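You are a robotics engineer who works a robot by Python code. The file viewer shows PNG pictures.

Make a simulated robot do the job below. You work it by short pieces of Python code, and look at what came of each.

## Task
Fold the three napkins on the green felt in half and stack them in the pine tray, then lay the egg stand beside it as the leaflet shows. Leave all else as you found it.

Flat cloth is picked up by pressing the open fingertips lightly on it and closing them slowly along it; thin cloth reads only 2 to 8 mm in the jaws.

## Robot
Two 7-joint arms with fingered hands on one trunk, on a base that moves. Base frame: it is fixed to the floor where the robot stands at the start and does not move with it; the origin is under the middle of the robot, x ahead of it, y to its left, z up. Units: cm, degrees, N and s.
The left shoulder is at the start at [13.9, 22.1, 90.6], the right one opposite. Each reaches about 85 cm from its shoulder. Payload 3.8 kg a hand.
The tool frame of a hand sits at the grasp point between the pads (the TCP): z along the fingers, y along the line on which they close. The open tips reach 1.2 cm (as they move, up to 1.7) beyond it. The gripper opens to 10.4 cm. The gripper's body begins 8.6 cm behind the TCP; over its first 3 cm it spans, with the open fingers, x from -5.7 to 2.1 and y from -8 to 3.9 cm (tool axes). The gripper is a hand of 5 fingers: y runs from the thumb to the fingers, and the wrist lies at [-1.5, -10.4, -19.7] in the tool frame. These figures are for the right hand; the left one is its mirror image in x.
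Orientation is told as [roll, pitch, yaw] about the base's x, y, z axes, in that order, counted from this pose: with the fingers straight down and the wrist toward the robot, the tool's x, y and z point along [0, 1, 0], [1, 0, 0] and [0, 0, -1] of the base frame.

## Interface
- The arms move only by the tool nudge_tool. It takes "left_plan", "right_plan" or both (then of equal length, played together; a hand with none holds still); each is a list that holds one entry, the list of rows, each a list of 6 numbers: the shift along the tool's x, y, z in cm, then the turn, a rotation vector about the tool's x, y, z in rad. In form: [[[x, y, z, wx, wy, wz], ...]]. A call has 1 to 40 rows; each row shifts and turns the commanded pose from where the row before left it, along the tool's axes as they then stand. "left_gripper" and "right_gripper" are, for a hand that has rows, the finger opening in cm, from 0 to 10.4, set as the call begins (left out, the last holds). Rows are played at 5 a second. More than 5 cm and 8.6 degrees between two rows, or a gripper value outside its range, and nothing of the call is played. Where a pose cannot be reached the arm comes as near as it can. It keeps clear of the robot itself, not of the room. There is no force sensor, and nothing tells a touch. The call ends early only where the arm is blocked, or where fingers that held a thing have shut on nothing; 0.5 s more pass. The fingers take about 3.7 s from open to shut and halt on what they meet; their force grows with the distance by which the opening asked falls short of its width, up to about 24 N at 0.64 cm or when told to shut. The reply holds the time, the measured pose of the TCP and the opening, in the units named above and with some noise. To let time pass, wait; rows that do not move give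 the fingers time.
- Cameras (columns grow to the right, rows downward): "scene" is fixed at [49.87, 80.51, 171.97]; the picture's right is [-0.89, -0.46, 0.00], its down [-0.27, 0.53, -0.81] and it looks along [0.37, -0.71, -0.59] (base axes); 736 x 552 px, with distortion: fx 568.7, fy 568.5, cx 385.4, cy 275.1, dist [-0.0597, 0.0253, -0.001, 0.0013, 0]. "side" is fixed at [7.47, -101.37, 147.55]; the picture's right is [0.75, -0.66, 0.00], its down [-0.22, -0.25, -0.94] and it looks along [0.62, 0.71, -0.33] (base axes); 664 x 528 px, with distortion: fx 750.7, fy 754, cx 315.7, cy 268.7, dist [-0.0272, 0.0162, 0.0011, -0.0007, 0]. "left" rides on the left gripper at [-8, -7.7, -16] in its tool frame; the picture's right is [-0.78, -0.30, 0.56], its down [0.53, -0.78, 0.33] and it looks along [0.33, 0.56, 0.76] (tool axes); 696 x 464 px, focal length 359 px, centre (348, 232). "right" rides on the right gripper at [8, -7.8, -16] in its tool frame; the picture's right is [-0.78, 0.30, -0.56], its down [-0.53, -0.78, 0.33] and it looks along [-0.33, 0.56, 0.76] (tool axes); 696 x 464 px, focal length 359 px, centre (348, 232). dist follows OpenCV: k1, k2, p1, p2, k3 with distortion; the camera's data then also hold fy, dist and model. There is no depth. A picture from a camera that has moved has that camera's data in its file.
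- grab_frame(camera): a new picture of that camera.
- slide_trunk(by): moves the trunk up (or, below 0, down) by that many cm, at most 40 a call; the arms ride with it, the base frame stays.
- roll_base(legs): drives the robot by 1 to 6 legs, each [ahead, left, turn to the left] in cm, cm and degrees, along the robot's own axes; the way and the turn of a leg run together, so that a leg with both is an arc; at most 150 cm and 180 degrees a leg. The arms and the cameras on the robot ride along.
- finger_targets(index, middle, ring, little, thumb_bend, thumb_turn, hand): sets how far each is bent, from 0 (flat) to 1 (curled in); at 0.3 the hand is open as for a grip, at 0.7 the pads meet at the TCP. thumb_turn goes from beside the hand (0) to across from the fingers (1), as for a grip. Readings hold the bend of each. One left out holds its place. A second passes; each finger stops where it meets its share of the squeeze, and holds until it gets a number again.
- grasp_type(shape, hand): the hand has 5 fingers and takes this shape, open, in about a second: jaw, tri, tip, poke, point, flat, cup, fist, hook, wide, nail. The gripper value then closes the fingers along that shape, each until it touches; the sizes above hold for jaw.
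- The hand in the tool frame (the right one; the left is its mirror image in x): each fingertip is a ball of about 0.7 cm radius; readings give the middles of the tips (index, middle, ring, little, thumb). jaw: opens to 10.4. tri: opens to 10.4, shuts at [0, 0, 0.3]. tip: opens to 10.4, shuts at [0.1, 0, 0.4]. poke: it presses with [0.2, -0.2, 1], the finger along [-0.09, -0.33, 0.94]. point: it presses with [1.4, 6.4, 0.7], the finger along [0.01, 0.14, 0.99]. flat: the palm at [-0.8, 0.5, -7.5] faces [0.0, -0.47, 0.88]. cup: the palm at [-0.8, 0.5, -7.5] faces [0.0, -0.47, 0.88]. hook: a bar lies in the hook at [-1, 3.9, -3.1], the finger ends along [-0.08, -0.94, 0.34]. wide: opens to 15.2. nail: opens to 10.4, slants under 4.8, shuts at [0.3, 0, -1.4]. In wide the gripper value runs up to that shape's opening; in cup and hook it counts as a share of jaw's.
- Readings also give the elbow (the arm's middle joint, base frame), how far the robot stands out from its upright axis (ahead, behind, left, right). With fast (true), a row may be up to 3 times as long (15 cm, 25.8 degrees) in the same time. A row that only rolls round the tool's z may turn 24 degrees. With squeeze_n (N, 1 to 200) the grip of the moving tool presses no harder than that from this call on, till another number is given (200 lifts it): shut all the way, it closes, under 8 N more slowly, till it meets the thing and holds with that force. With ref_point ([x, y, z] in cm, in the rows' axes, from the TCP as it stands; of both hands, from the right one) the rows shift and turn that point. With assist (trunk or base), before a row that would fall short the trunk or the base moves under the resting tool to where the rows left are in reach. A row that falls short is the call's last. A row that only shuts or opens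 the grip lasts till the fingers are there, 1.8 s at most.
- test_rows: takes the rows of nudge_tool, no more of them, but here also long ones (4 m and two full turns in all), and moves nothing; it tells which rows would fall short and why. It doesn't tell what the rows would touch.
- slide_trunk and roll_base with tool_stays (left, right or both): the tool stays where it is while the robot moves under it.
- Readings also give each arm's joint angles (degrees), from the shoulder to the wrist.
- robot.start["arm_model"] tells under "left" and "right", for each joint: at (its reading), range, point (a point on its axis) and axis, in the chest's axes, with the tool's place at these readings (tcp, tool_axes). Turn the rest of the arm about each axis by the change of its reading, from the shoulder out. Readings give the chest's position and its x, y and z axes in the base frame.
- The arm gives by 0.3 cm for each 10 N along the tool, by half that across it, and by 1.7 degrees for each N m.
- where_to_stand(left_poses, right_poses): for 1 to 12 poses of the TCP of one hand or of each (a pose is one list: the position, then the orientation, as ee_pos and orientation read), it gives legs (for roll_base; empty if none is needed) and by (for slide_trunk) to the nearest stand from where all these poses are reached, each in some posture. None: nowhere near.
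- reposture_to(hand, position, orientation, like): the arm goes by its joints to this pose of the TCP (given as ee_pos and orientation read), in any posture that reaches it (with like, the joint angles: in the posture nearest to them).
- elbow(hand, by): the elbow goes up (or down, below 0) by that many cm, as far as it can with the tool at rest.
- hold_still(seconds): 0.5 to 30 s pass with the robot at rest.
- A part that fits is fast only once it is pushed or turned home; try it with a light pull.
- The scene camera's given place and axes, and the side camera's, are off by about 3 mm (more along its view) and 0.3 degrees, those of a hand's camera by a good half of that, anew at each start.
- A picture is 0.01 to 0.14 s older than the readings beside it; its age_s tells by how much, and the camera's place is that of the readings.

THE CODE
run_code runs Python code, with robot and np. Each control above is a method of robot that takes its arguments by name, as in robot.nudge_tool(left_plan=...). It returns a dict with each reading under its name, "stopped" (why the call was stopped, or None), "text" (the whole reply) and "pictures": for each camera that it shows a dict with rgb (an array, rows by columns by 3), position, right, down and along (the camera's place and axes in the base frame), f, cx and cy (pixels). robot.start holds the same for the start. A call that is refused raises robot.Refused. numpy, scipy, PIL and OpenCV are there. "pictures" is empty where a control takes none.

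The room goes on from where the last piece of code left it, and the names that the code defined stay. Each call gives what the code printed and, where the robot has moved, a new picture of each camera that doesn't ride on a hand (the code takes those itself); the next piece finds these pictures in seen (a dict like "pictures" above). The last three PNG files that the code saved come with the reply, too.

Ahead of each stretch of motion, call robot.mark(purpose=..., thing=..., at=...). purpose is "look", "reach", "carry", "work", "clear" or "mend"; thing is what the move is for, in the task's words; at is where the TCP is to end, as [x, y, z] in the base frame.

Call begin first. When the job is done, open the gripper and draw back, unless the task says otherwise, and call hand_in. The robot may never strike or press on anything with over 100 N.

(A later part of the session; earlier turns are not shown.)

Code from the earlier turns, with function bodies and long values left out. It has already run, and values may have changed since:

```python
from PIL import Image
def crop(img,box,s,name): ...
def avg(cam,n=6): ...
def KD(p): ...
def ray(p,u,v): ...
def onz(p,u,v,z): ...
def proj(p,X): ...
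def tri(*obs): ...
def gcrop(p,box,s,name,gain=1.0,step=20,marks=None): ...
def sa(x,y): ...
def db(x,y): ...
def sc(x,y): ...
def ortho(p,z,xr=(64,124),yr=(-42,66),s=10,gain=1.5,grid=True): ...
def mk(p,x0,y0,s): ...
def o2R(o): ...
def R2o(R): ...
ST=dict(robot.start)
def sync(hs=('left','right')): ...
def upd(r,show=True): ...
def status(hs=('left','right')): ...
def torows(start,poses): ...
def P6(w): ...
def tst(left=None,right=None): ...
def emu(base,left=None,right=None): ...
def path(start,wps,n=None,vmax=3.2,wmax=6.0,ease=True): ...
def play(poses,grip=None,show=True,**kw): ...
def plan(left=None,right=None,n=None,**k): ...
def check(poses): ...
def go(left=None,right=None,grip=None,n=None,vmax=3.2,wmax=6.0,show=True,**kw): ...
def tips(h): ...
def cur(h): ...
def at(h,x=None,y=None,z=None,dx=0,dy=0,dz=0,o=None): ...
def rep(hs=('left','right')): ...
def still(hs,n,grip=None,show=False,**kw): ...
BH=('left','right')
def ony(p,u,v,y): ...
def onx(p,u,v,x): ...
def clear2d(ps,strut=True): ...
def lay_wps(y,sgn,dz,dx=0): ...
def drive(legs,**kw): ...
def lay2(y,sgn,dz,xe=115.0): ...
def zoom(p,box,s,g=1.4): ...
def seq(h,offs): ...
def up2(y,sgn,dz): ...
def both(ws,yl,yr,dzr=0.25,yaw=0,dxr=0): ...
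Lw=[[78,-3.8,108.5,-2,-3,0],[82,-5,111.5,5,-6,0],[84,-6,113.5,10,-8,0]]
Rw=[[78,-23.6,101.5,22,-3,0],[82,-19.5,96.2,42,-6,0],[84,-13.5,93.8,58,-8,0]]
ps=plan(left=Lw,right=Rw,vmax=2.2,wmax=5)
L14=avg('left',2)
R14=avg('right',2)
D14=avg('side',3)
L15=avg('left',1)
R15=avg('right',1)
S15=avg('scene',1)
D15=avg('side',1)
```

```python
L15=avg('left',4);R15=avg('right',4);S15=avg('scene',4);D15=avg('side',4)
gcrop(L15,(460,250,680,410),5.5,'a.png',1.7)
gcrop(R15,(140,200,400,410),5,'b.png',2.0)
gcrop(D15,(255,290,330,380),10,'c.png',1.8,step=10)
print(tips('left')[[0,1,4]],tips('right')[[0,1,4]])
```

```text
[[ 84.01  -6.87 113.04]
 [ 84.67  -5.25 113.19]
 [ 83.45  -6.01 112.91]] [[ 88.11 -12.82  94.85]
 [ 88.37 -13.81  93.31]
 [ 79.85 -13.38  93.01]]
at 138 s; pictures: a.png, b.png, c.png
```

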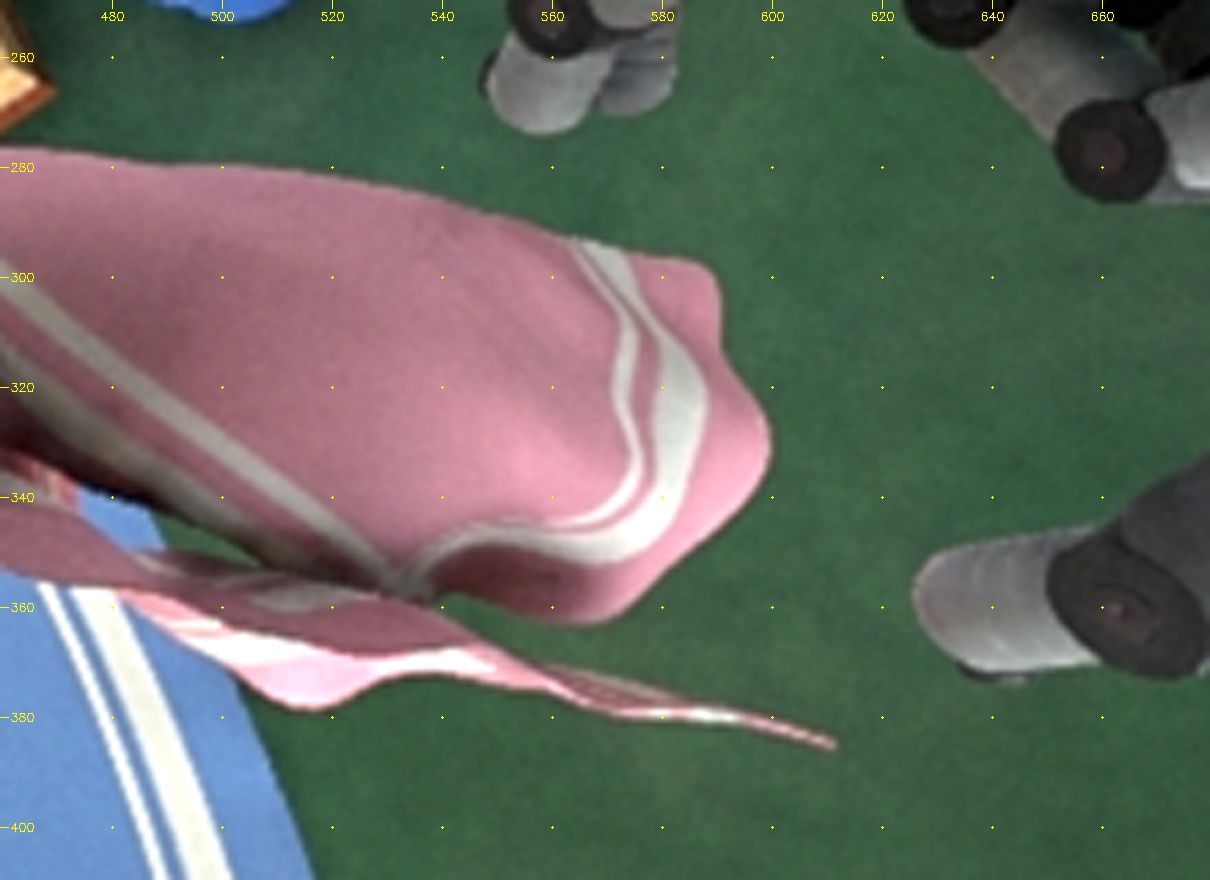

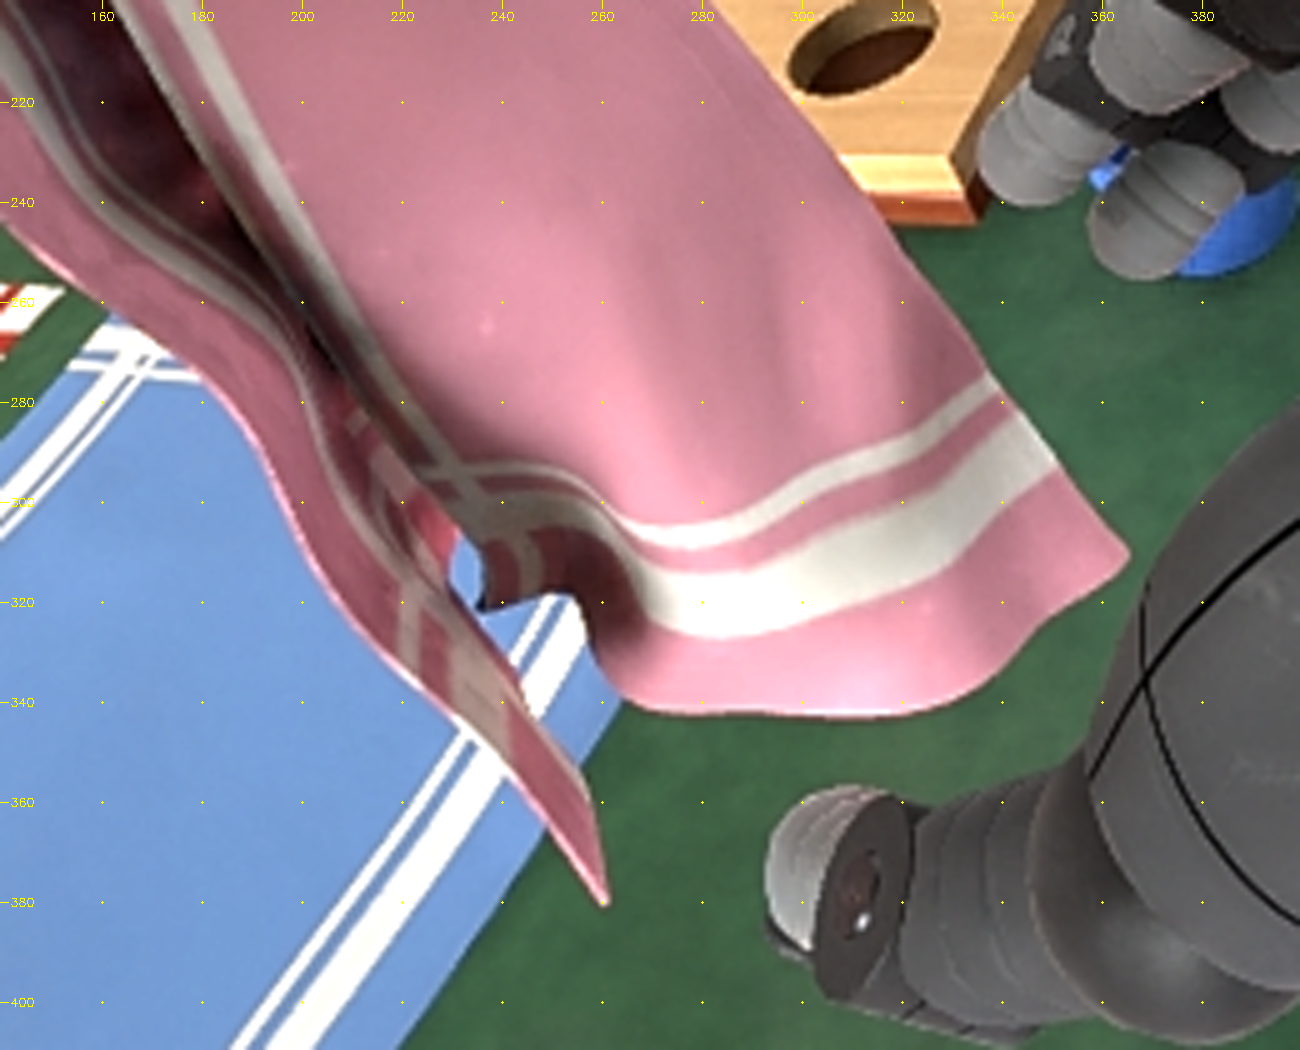

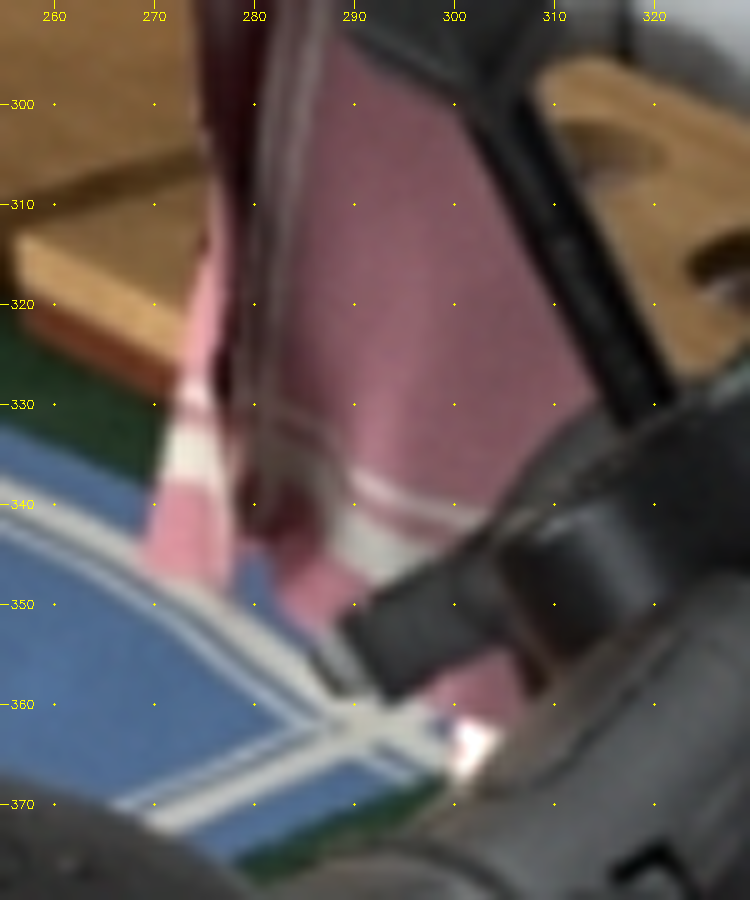

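```python
print('corner',tri((L15,611,385),(R15,260.5,380)))
print('cross',tri((L15,585,379.5),(R15,236,338)))
print('hem cross',tri((L15,532,356),(R15,229,294)))
print('hem corner',tri((R15,236,321),(D15,279,343)))
print('bulge near',tri((L15,570,363),(R15,272,341),(D15,286,352)))
print('bulge right',tri((L15,599,332),(R15,335,337)))
print('bulge far',tri((L15,588,298),(R15,365,310)))
c=tri((L15,611,385),(R15,260.5,380))[0]; print(np.linalg.norm(c-tips('left')[[0,1,4]].mean(0)))
for q in [(245,357),(222,335),(203,313),(193,290),(178,272),(160,260)]:
    print(q,onx(R15,*q,c[0]))
```

```text
corner (array([ 79.15, -11.13,  93.36]), [0.02, 0.02])
cross (array([ 79.87, -10.28,  95.47]), [0.15, 0.15])
hem cross (array([82.67, -7.64, 95.13]), [0.01, 0.01])
hem corner (array([83.58, -4.75, 90.63]), [0.21, 0.21])
bulge near (array([82.15, -8.83, 90.88]), [0.15, 0.32, 0.2])
bulge right (array([ 83.5 , -12.24,  90.39]), [0.11, 0.11])
bulge far (array([ 86.58, -12.93,  89.17]), [0.05, 0.05])
20.918840033680627
(245, 357) [ 79.15 -11.59  95.62]
(222, 335) [ 79.15 -11.42  97.33]
(203, 313) [ 79.15 -11.54  98.89]
(193, 290) [ 79.15 -12.22 100.38]
(178, 272) [ 79.15 -12.3  101.35]
(160, 260) [ 79.15 -11.92 101.92]
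at 138 s; pictures: none, as the robot has not moved
```

```python
print(proj(D15,[[79.15,-11.13,93.36],[79.87,-10.28,95.47]]))
robot.mark(purpose='mend',thing='pink napkin (take the free corner)',at=[79.8,-9.9,95.8])
go(right=[[83.5,-16,95.6,58,-4,0],[79.8,-14.2,98.0,58,0,0]],grip=2.8,n=10)
R16=avg('right',2);L16=avg('left',2);D16=avg('side',2)
Image.fromarray(np.vstack([zoom(R16,(200,170,460,400),4,2)[:, :1040],zoom(L16,(436,250,696,420),4,1.7)])).save('a.png')
gcrop(D16,(255,290,330,380),10,'c.png',1.8,step=10)
```

```text
[[280.83 347.07]
 [280.8  332.83]]
t 140.8 stopped None base [38.15, 4.18, 0.0]
  right [ 79.91 -14.38  97.96] [58.  0.  0.] w 2.66 err [ 0.11 -0.18 -0.04] elbow [ 40.3  -46.38 112.22]
at 141 s; pictures: scene, side, a.png, c.png
```

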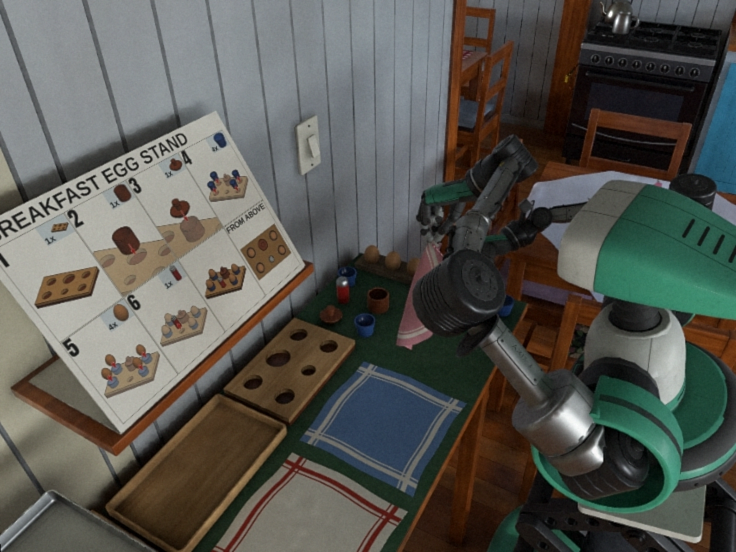

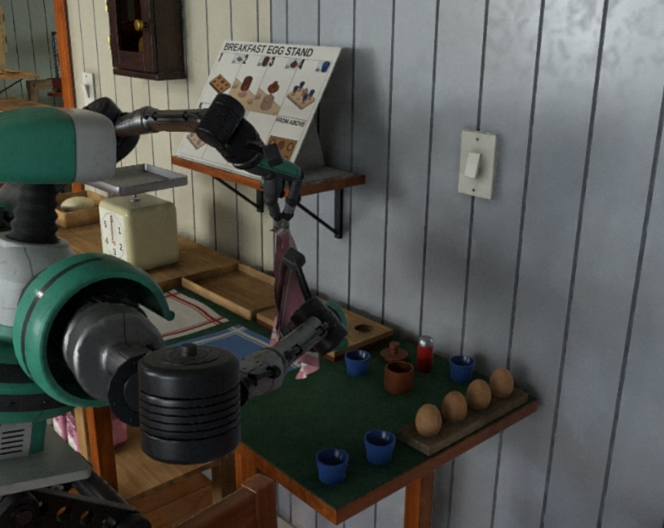

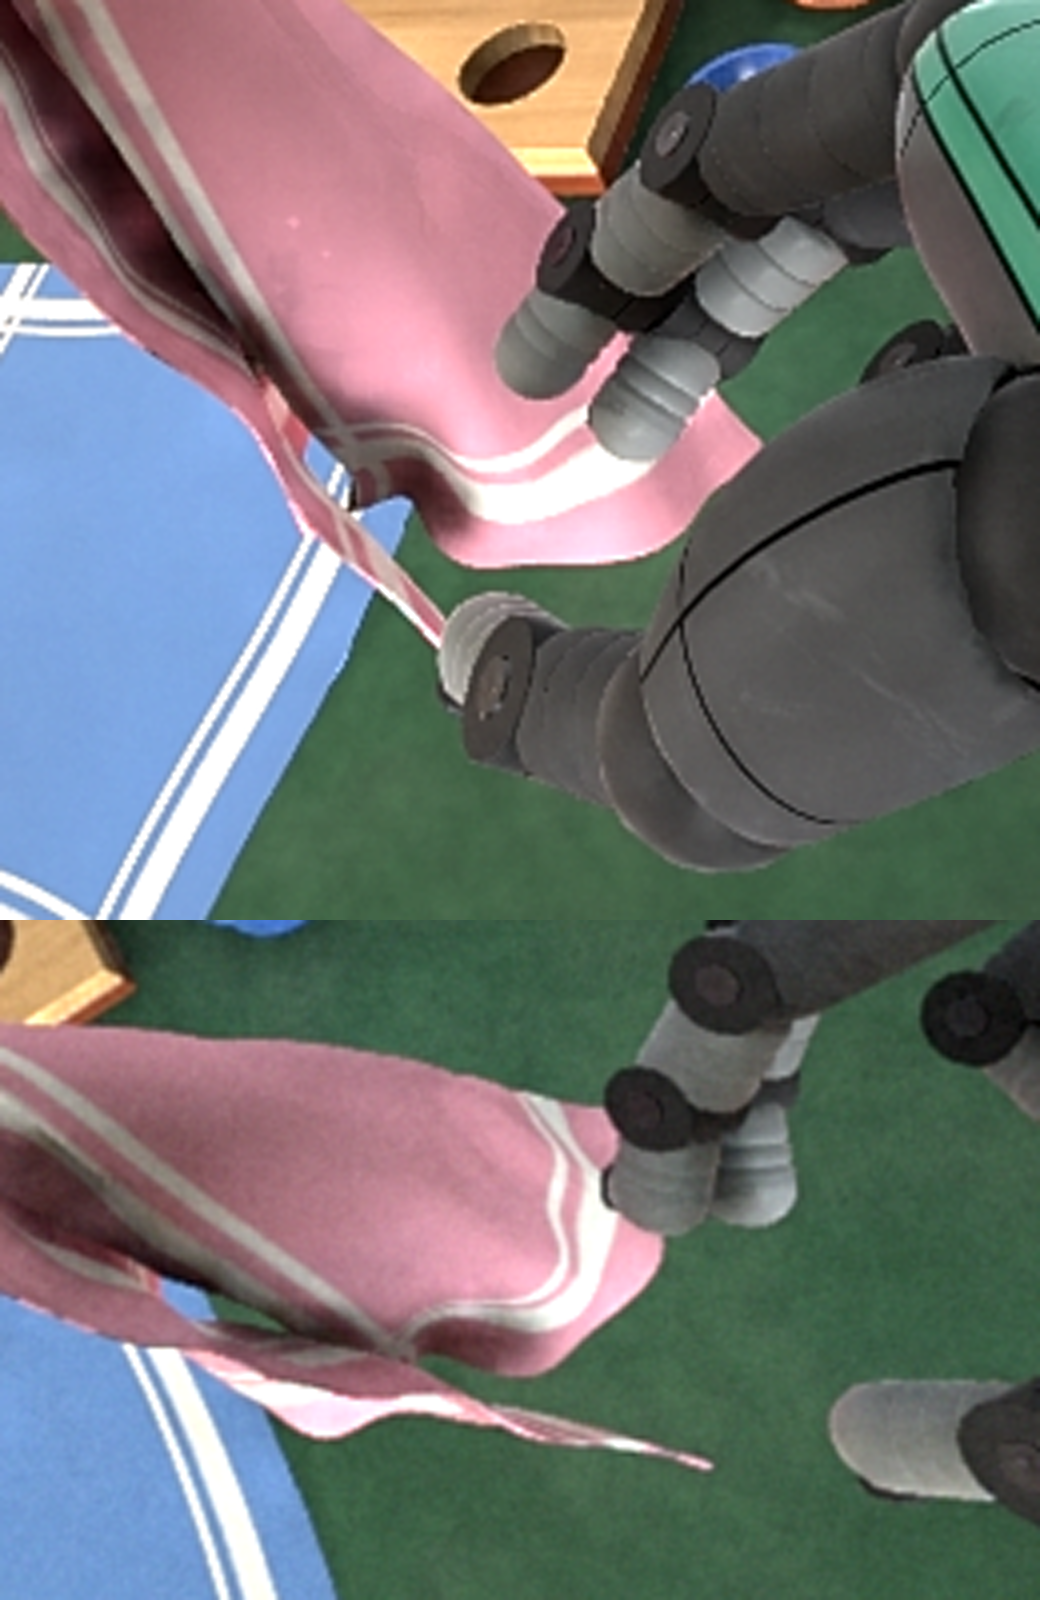

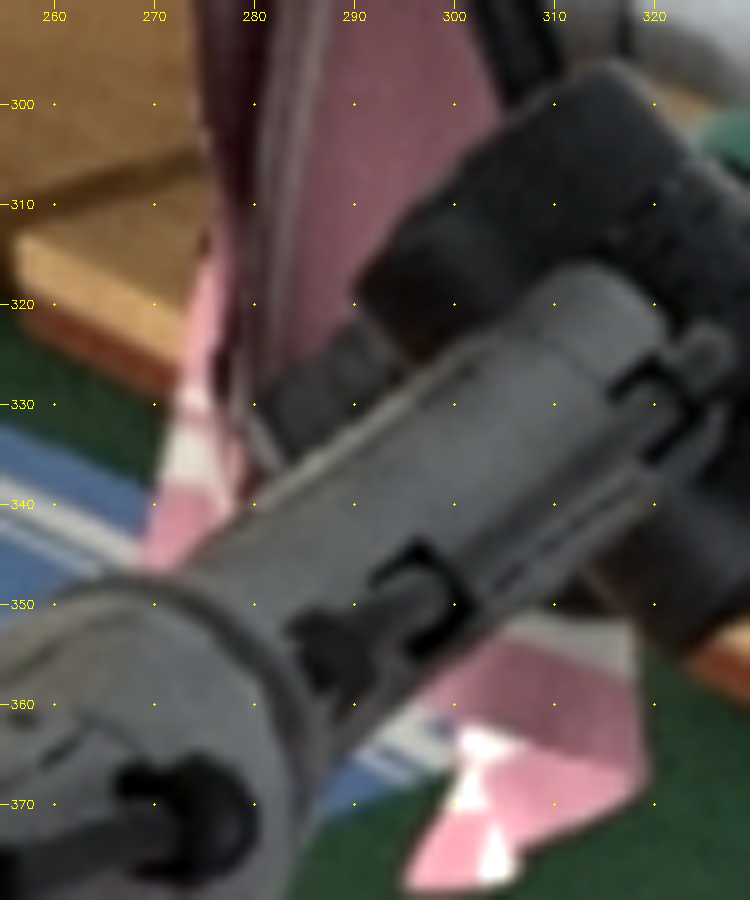

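```python
go(right=[[79.5,-9.4,95.3,58,0,0]],n=6)
R16=avg('right',2);L16=avg('left',2)
Image.fromarray(np.vstack([zoom(R16,(200,170,460,400),4,2)[:, :1040],zoom(L16,(436,250,696,420),4,1.7)])).save('a.png')
```

```text
t 142.3 stopped None base [38.15, 4.18, 0.0]
  right [79.57 -9.5  95.34] [58.1 -0.1  0. ] w 2.66 err [ 0.07 -0.1   0.04] elbow [ 43.91 -46.89 112.  ]
at 144 s; pictures: scene, side, a.png
```

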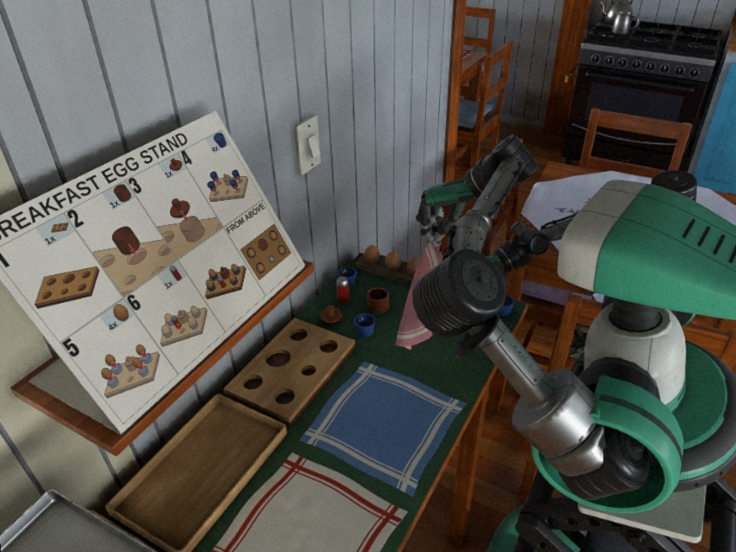

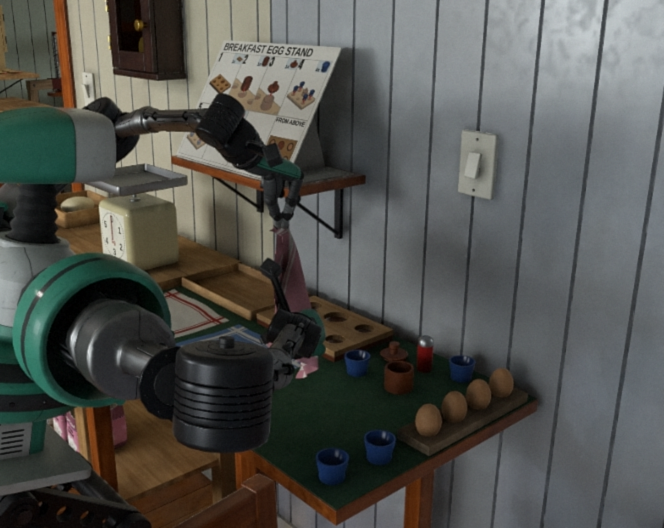

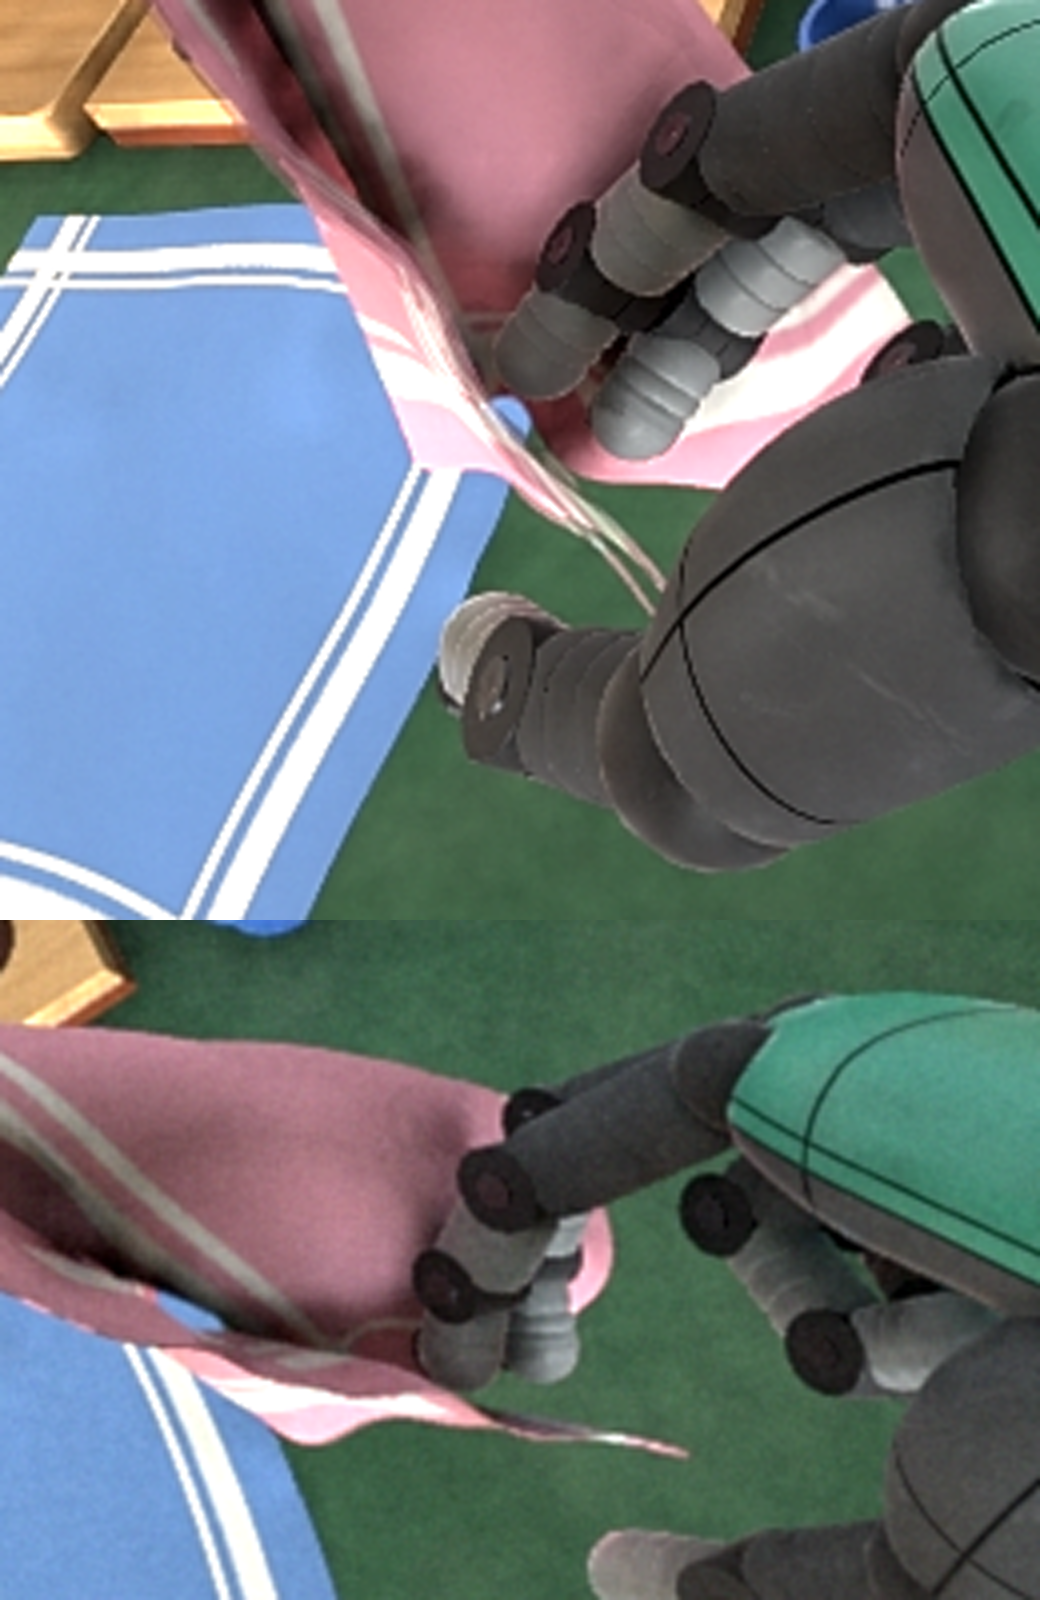

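```python
still(['right'],7,grip=0); rep(['right'])
robot.mark(purpose='mend',thing='pink napkin (hang it flat)',at=[76,-23.7,105.2])
Lw=[[82,-5.5,112,5,-6,0],[79,-4.8,108.7,-2,-3,0],[76,-4.4,105.0,-6,0,0]]
Rw=[[79,-15.5,96.5,42,0,0],[77.5,-21.8,100.8,22,0,0],[76,-23.7,105.25,6,0,0]]
ps=plan(left=Lw,right=Rw,vmax=2.2,wmax=5)
print(len(ps['left']),np.array([np.linalg.norm(a[0]-b[0]) for a,b in zip(ps['left'],ps['right'])]))
assert check(ps)
play(ps)
L17=avg('left',1);R17=avg('right',1);D17=avg('side',2)
Image.fromarray(np.vstack([L17['rgb'],R17['rgb']])).save('a.png')
gcrop(D17,(200,260,400,480),4.5,'b.png',1.6)
```

```text
r cmdz 95.30 err [ 0.07 -0.12  0.04] oerr [ 0.1 -0.1  0. ] w 0.0 [ 0.99  0.07  0.44 -0.88 -0.19  0.42  0.14 -0.2   0.39]
16 [19.01 18.86 18.64 18.38 18.16 18.05 18.03 18.13 18.32 18.5  18.61 18.81
 19.03 19.19 19.27 19.3 ]
t 151.8 stopped None base [38.15, 4.17, 0.0]
  left [ 76.02  -4.54 104.97] [-5.6  0.1  0.2] w 0.0 err [ 0.02 -0.14 -0.03] elbow [ 70.49  31.39 122.1 ]
  right [ 76.07 -23.9  105.23] [ 6.2 -0.1 -0.3] w 0.0 err [ 0.07 -0.2  -0.02] elbow [ 37.8  -44.1  118.69]
at 154 s; pictures: scene, side, a.png, b.png
```

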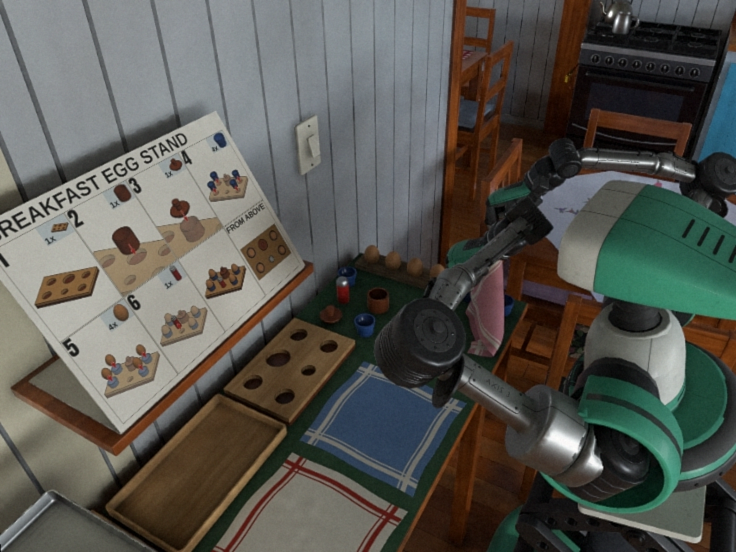

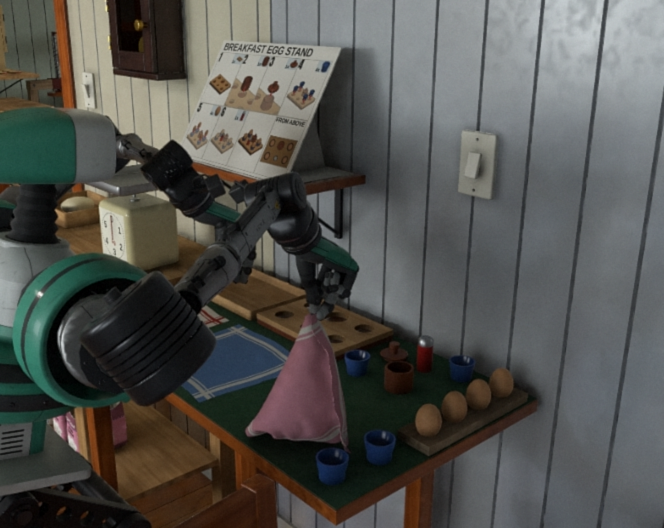

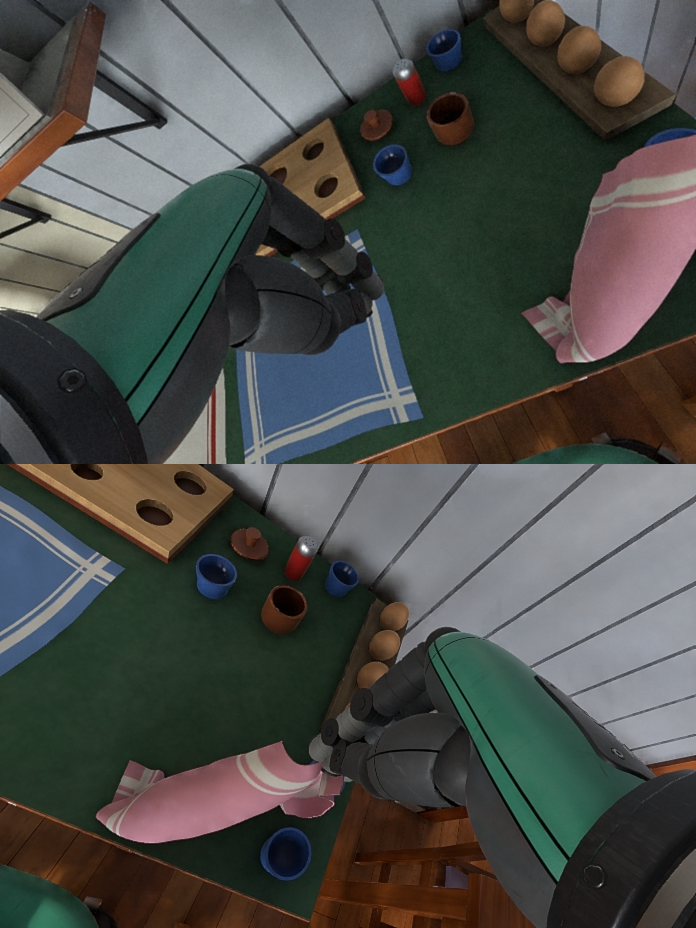

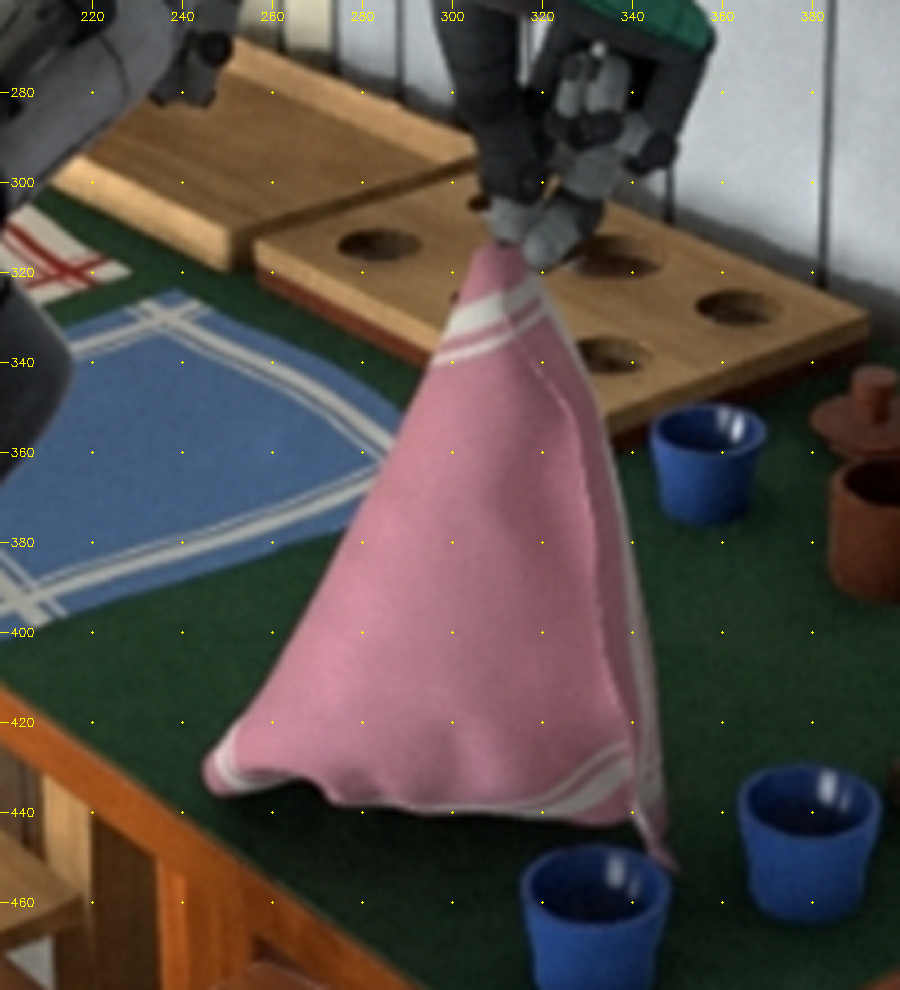

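```python
L17=avg('left',4);R17=avg('right',4);S17=avg('scene',4);D17=avg('side',4)
gcrop(L17,(490,120,696,390),4.2,'a.png',1.5)
gcrop(R17,(80,240,380,420),4.2,'b.png',1.6)
gcrop(S17,(440,240,540,380),7,'c.png',1.8,step=10)
print(tri((L17,523,313),(R17,129,296)))
print(tips('right')[[0,1,4]])
```

```text
(array([ 76.2 , -12.07,  83.76]), [0.05, 0.05])
[[ 76.27 -22.77 104.96]
 [ 76.03 -24.63 104.59]
 [ 76.06 -23.83 104.95]]
at 154 s; pictures: a.png, b.png, c.png
```

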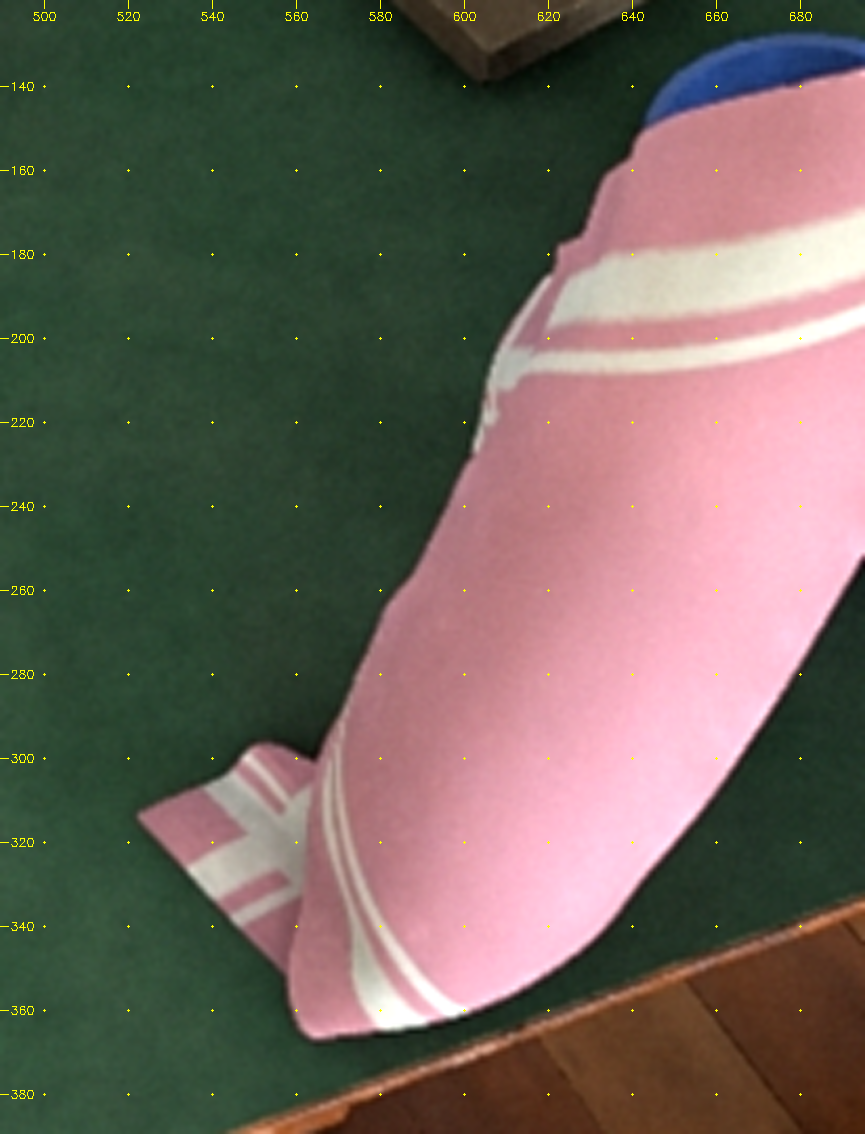

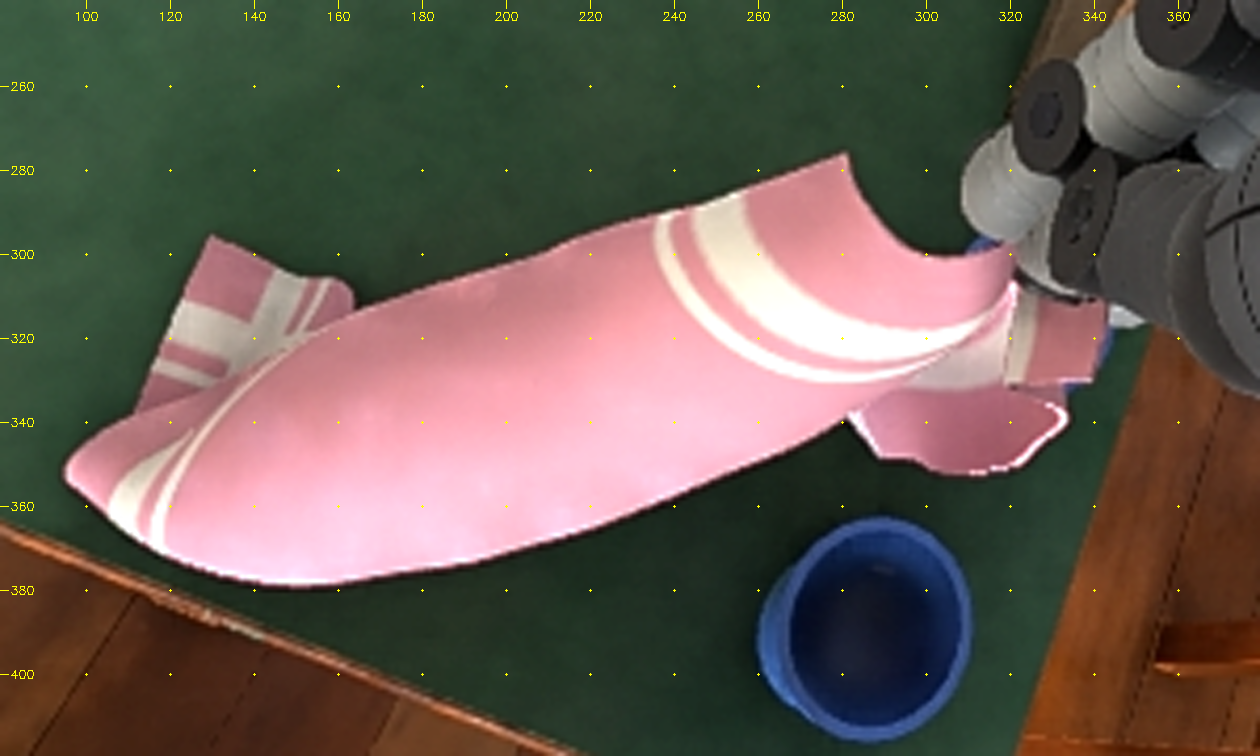

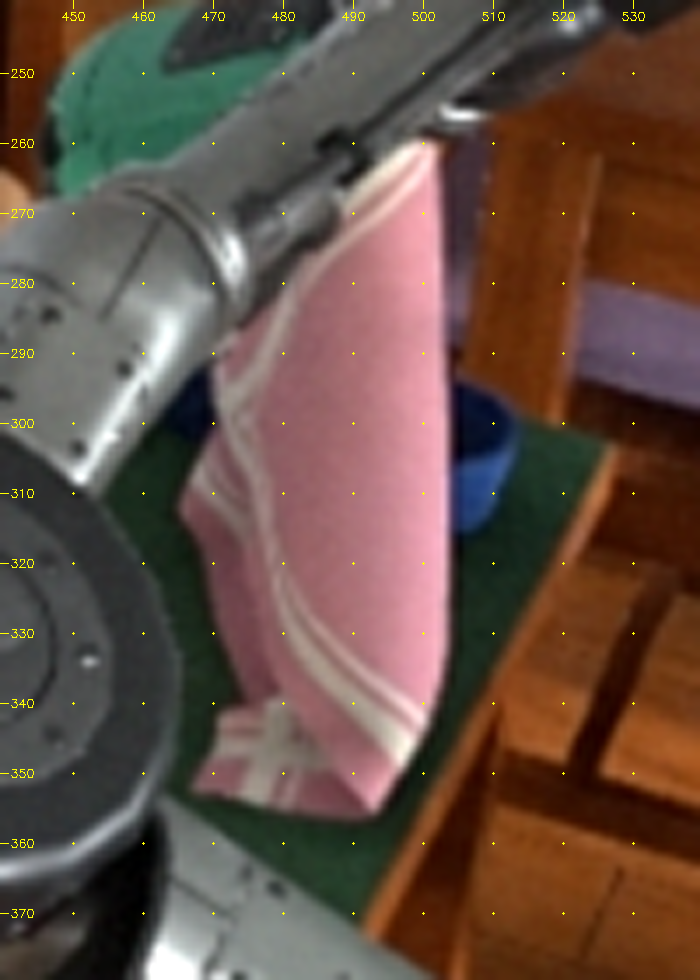

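```python
print('lying',tri((L17,523,313),(R17,129,296),(S17,467,352.5)))
print('B?',tri((L17,607,208),(S17,471,298)),'A?',tri((D17,349.5,452.5),(S17,465.5,311)))
robot.mark(purpose='mend',thing='pink napkin (hang it free, take a second corner)',at=[80,-3,99])
ps=plan(left=[[78,-2.5,103,-25,0,0],[80,-2,99.5,-52,0,0]],right=[[78,-22,110,4,-3,10],[83,-19,114,0,-6,30]],vmax=2.0,wmax=5)
assert check(ps)
play(ps,grip={'left':3.2})
upd(robot.hold_still(seconds=1.5),False)
L18=avg('left',2);R18=avg('right',2);S18=avg('scene',2);D18=avg('side',2)
Image.fromarray(np.vstack([zoom(L18,(0,0,696,464),1.4,1.4),zoom(R18,(0,0,696,464),1.4,1.4)])).save('a.png')
gcrop(D18,(240,230,420,450),4.5,'b.png',1.6)
```

```text
lying (array([ 76.84, -11.86,  80.69]), [0.29, 0.25, 0.06])
B? (array([ 80.42, -22.35,  87.78]), [0.14, 0.14]) A? (array([ 82.06, -26.06,  79.54]), [0.88, 0.88])
t 157.0 stopped None base [38.15, 4.18, 0.0]
  left [80.08 -2.08 99.41] [-51.8  -0.1  -0.2] w 3.38 err [ 0.08 -0.08 -0.09] elbow [ 66.1   47.02 108.21]
  right [ 83.07 -19.11 114.01] [ 0.  -6.1 30. ] w 0.0 err [ 0.07 -0.11  0.01] elbow [ 46.09 -43.   123.  ]
at 160 s; pictures: scene, side, a.png, b.png
```

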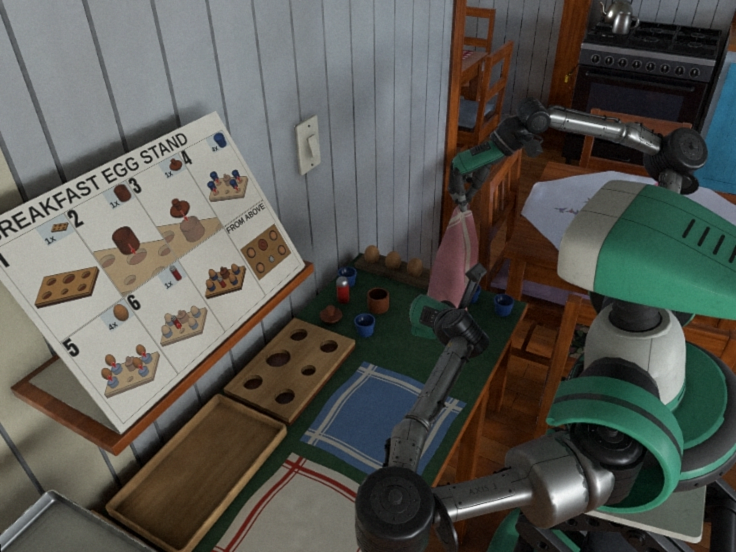

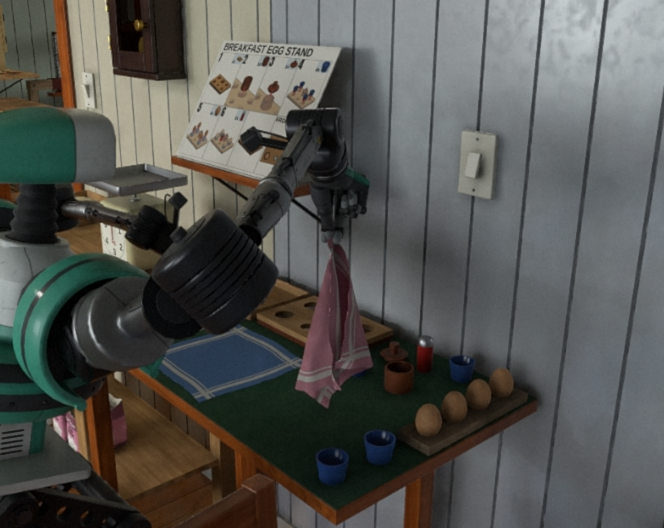

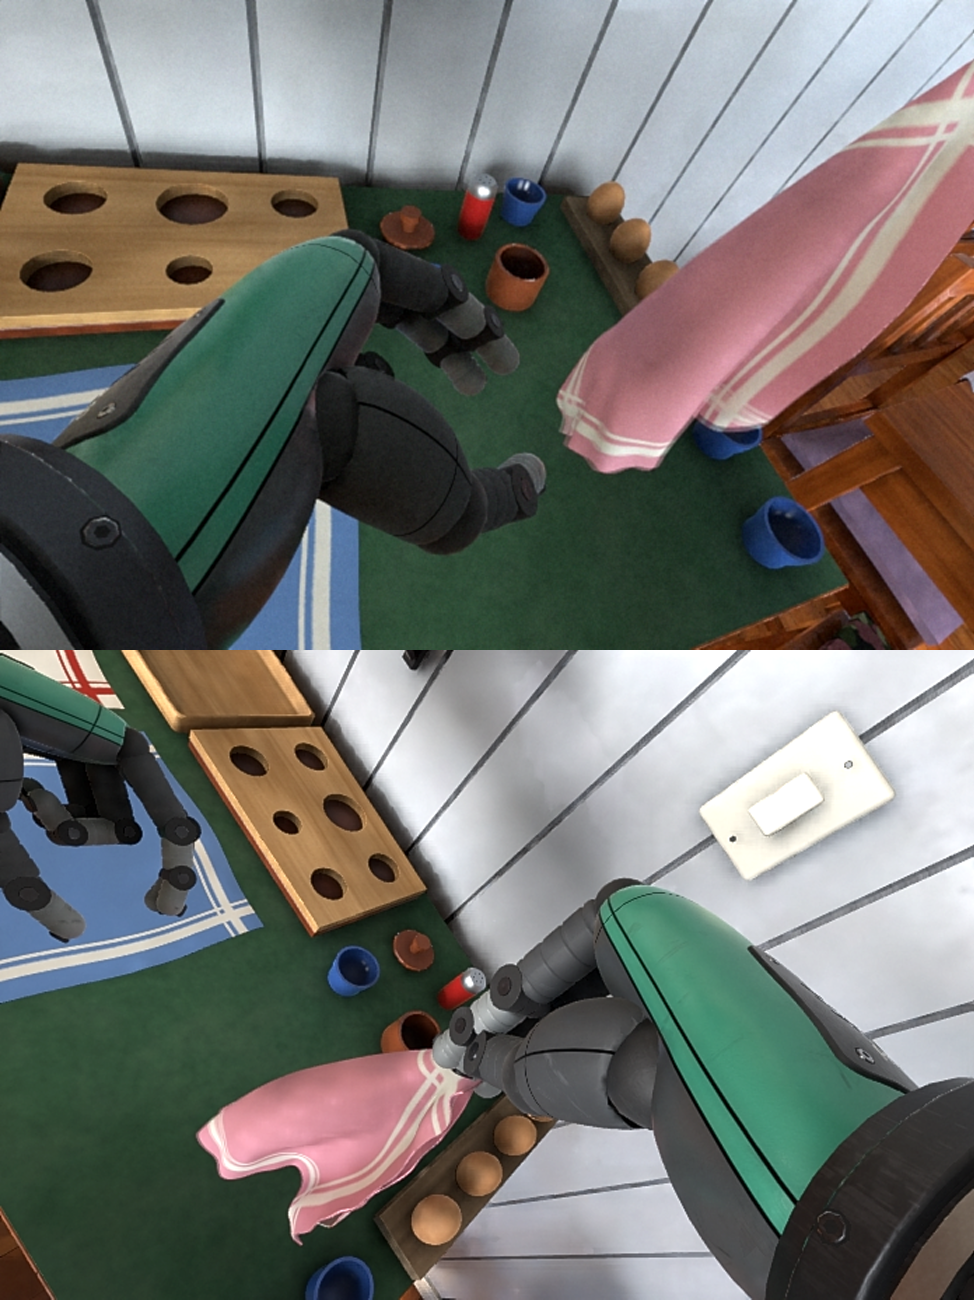

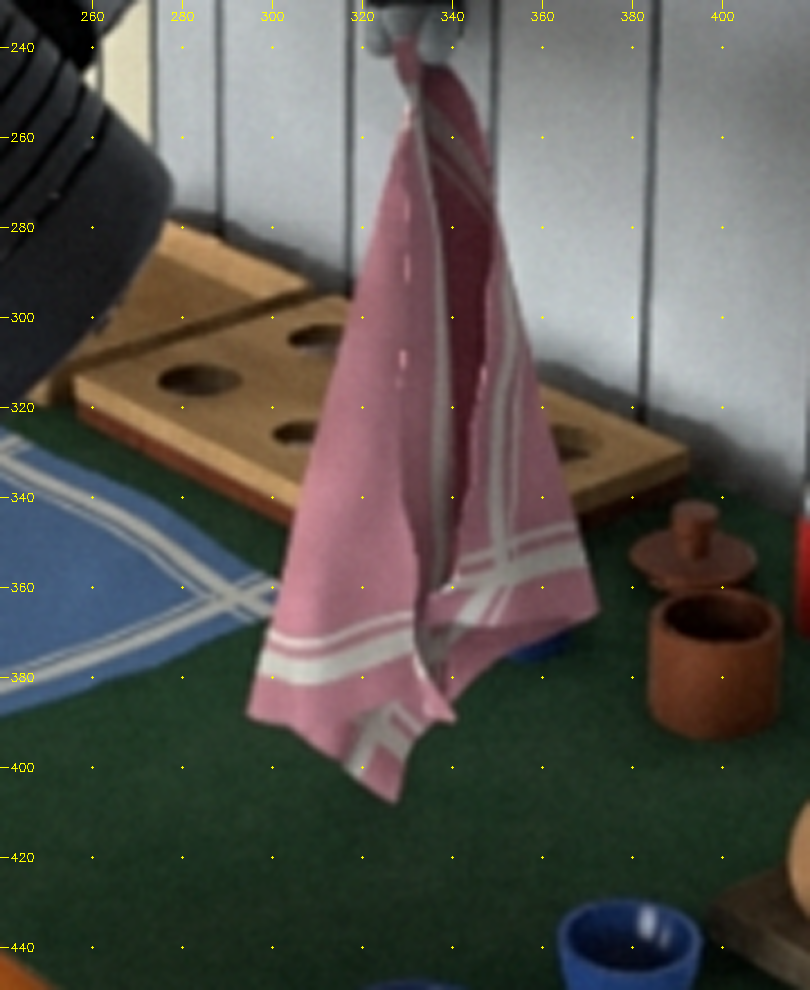

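```python
L18=avg('left',4);R18=avg('right',4);S18=avg('scene',4);D18=avg('side',4)
gcrop(R18,(130,270,350,440),5.5,'a.png',1.3)
gcrop(L18,(440,180,620,360),5,'b.png',1.5)
gcrop(D18,(285,330,385,420),10,'c.png',1.8,step=10)
```

```text
at 160 s; pictures: a.png, b.png, c.png
```

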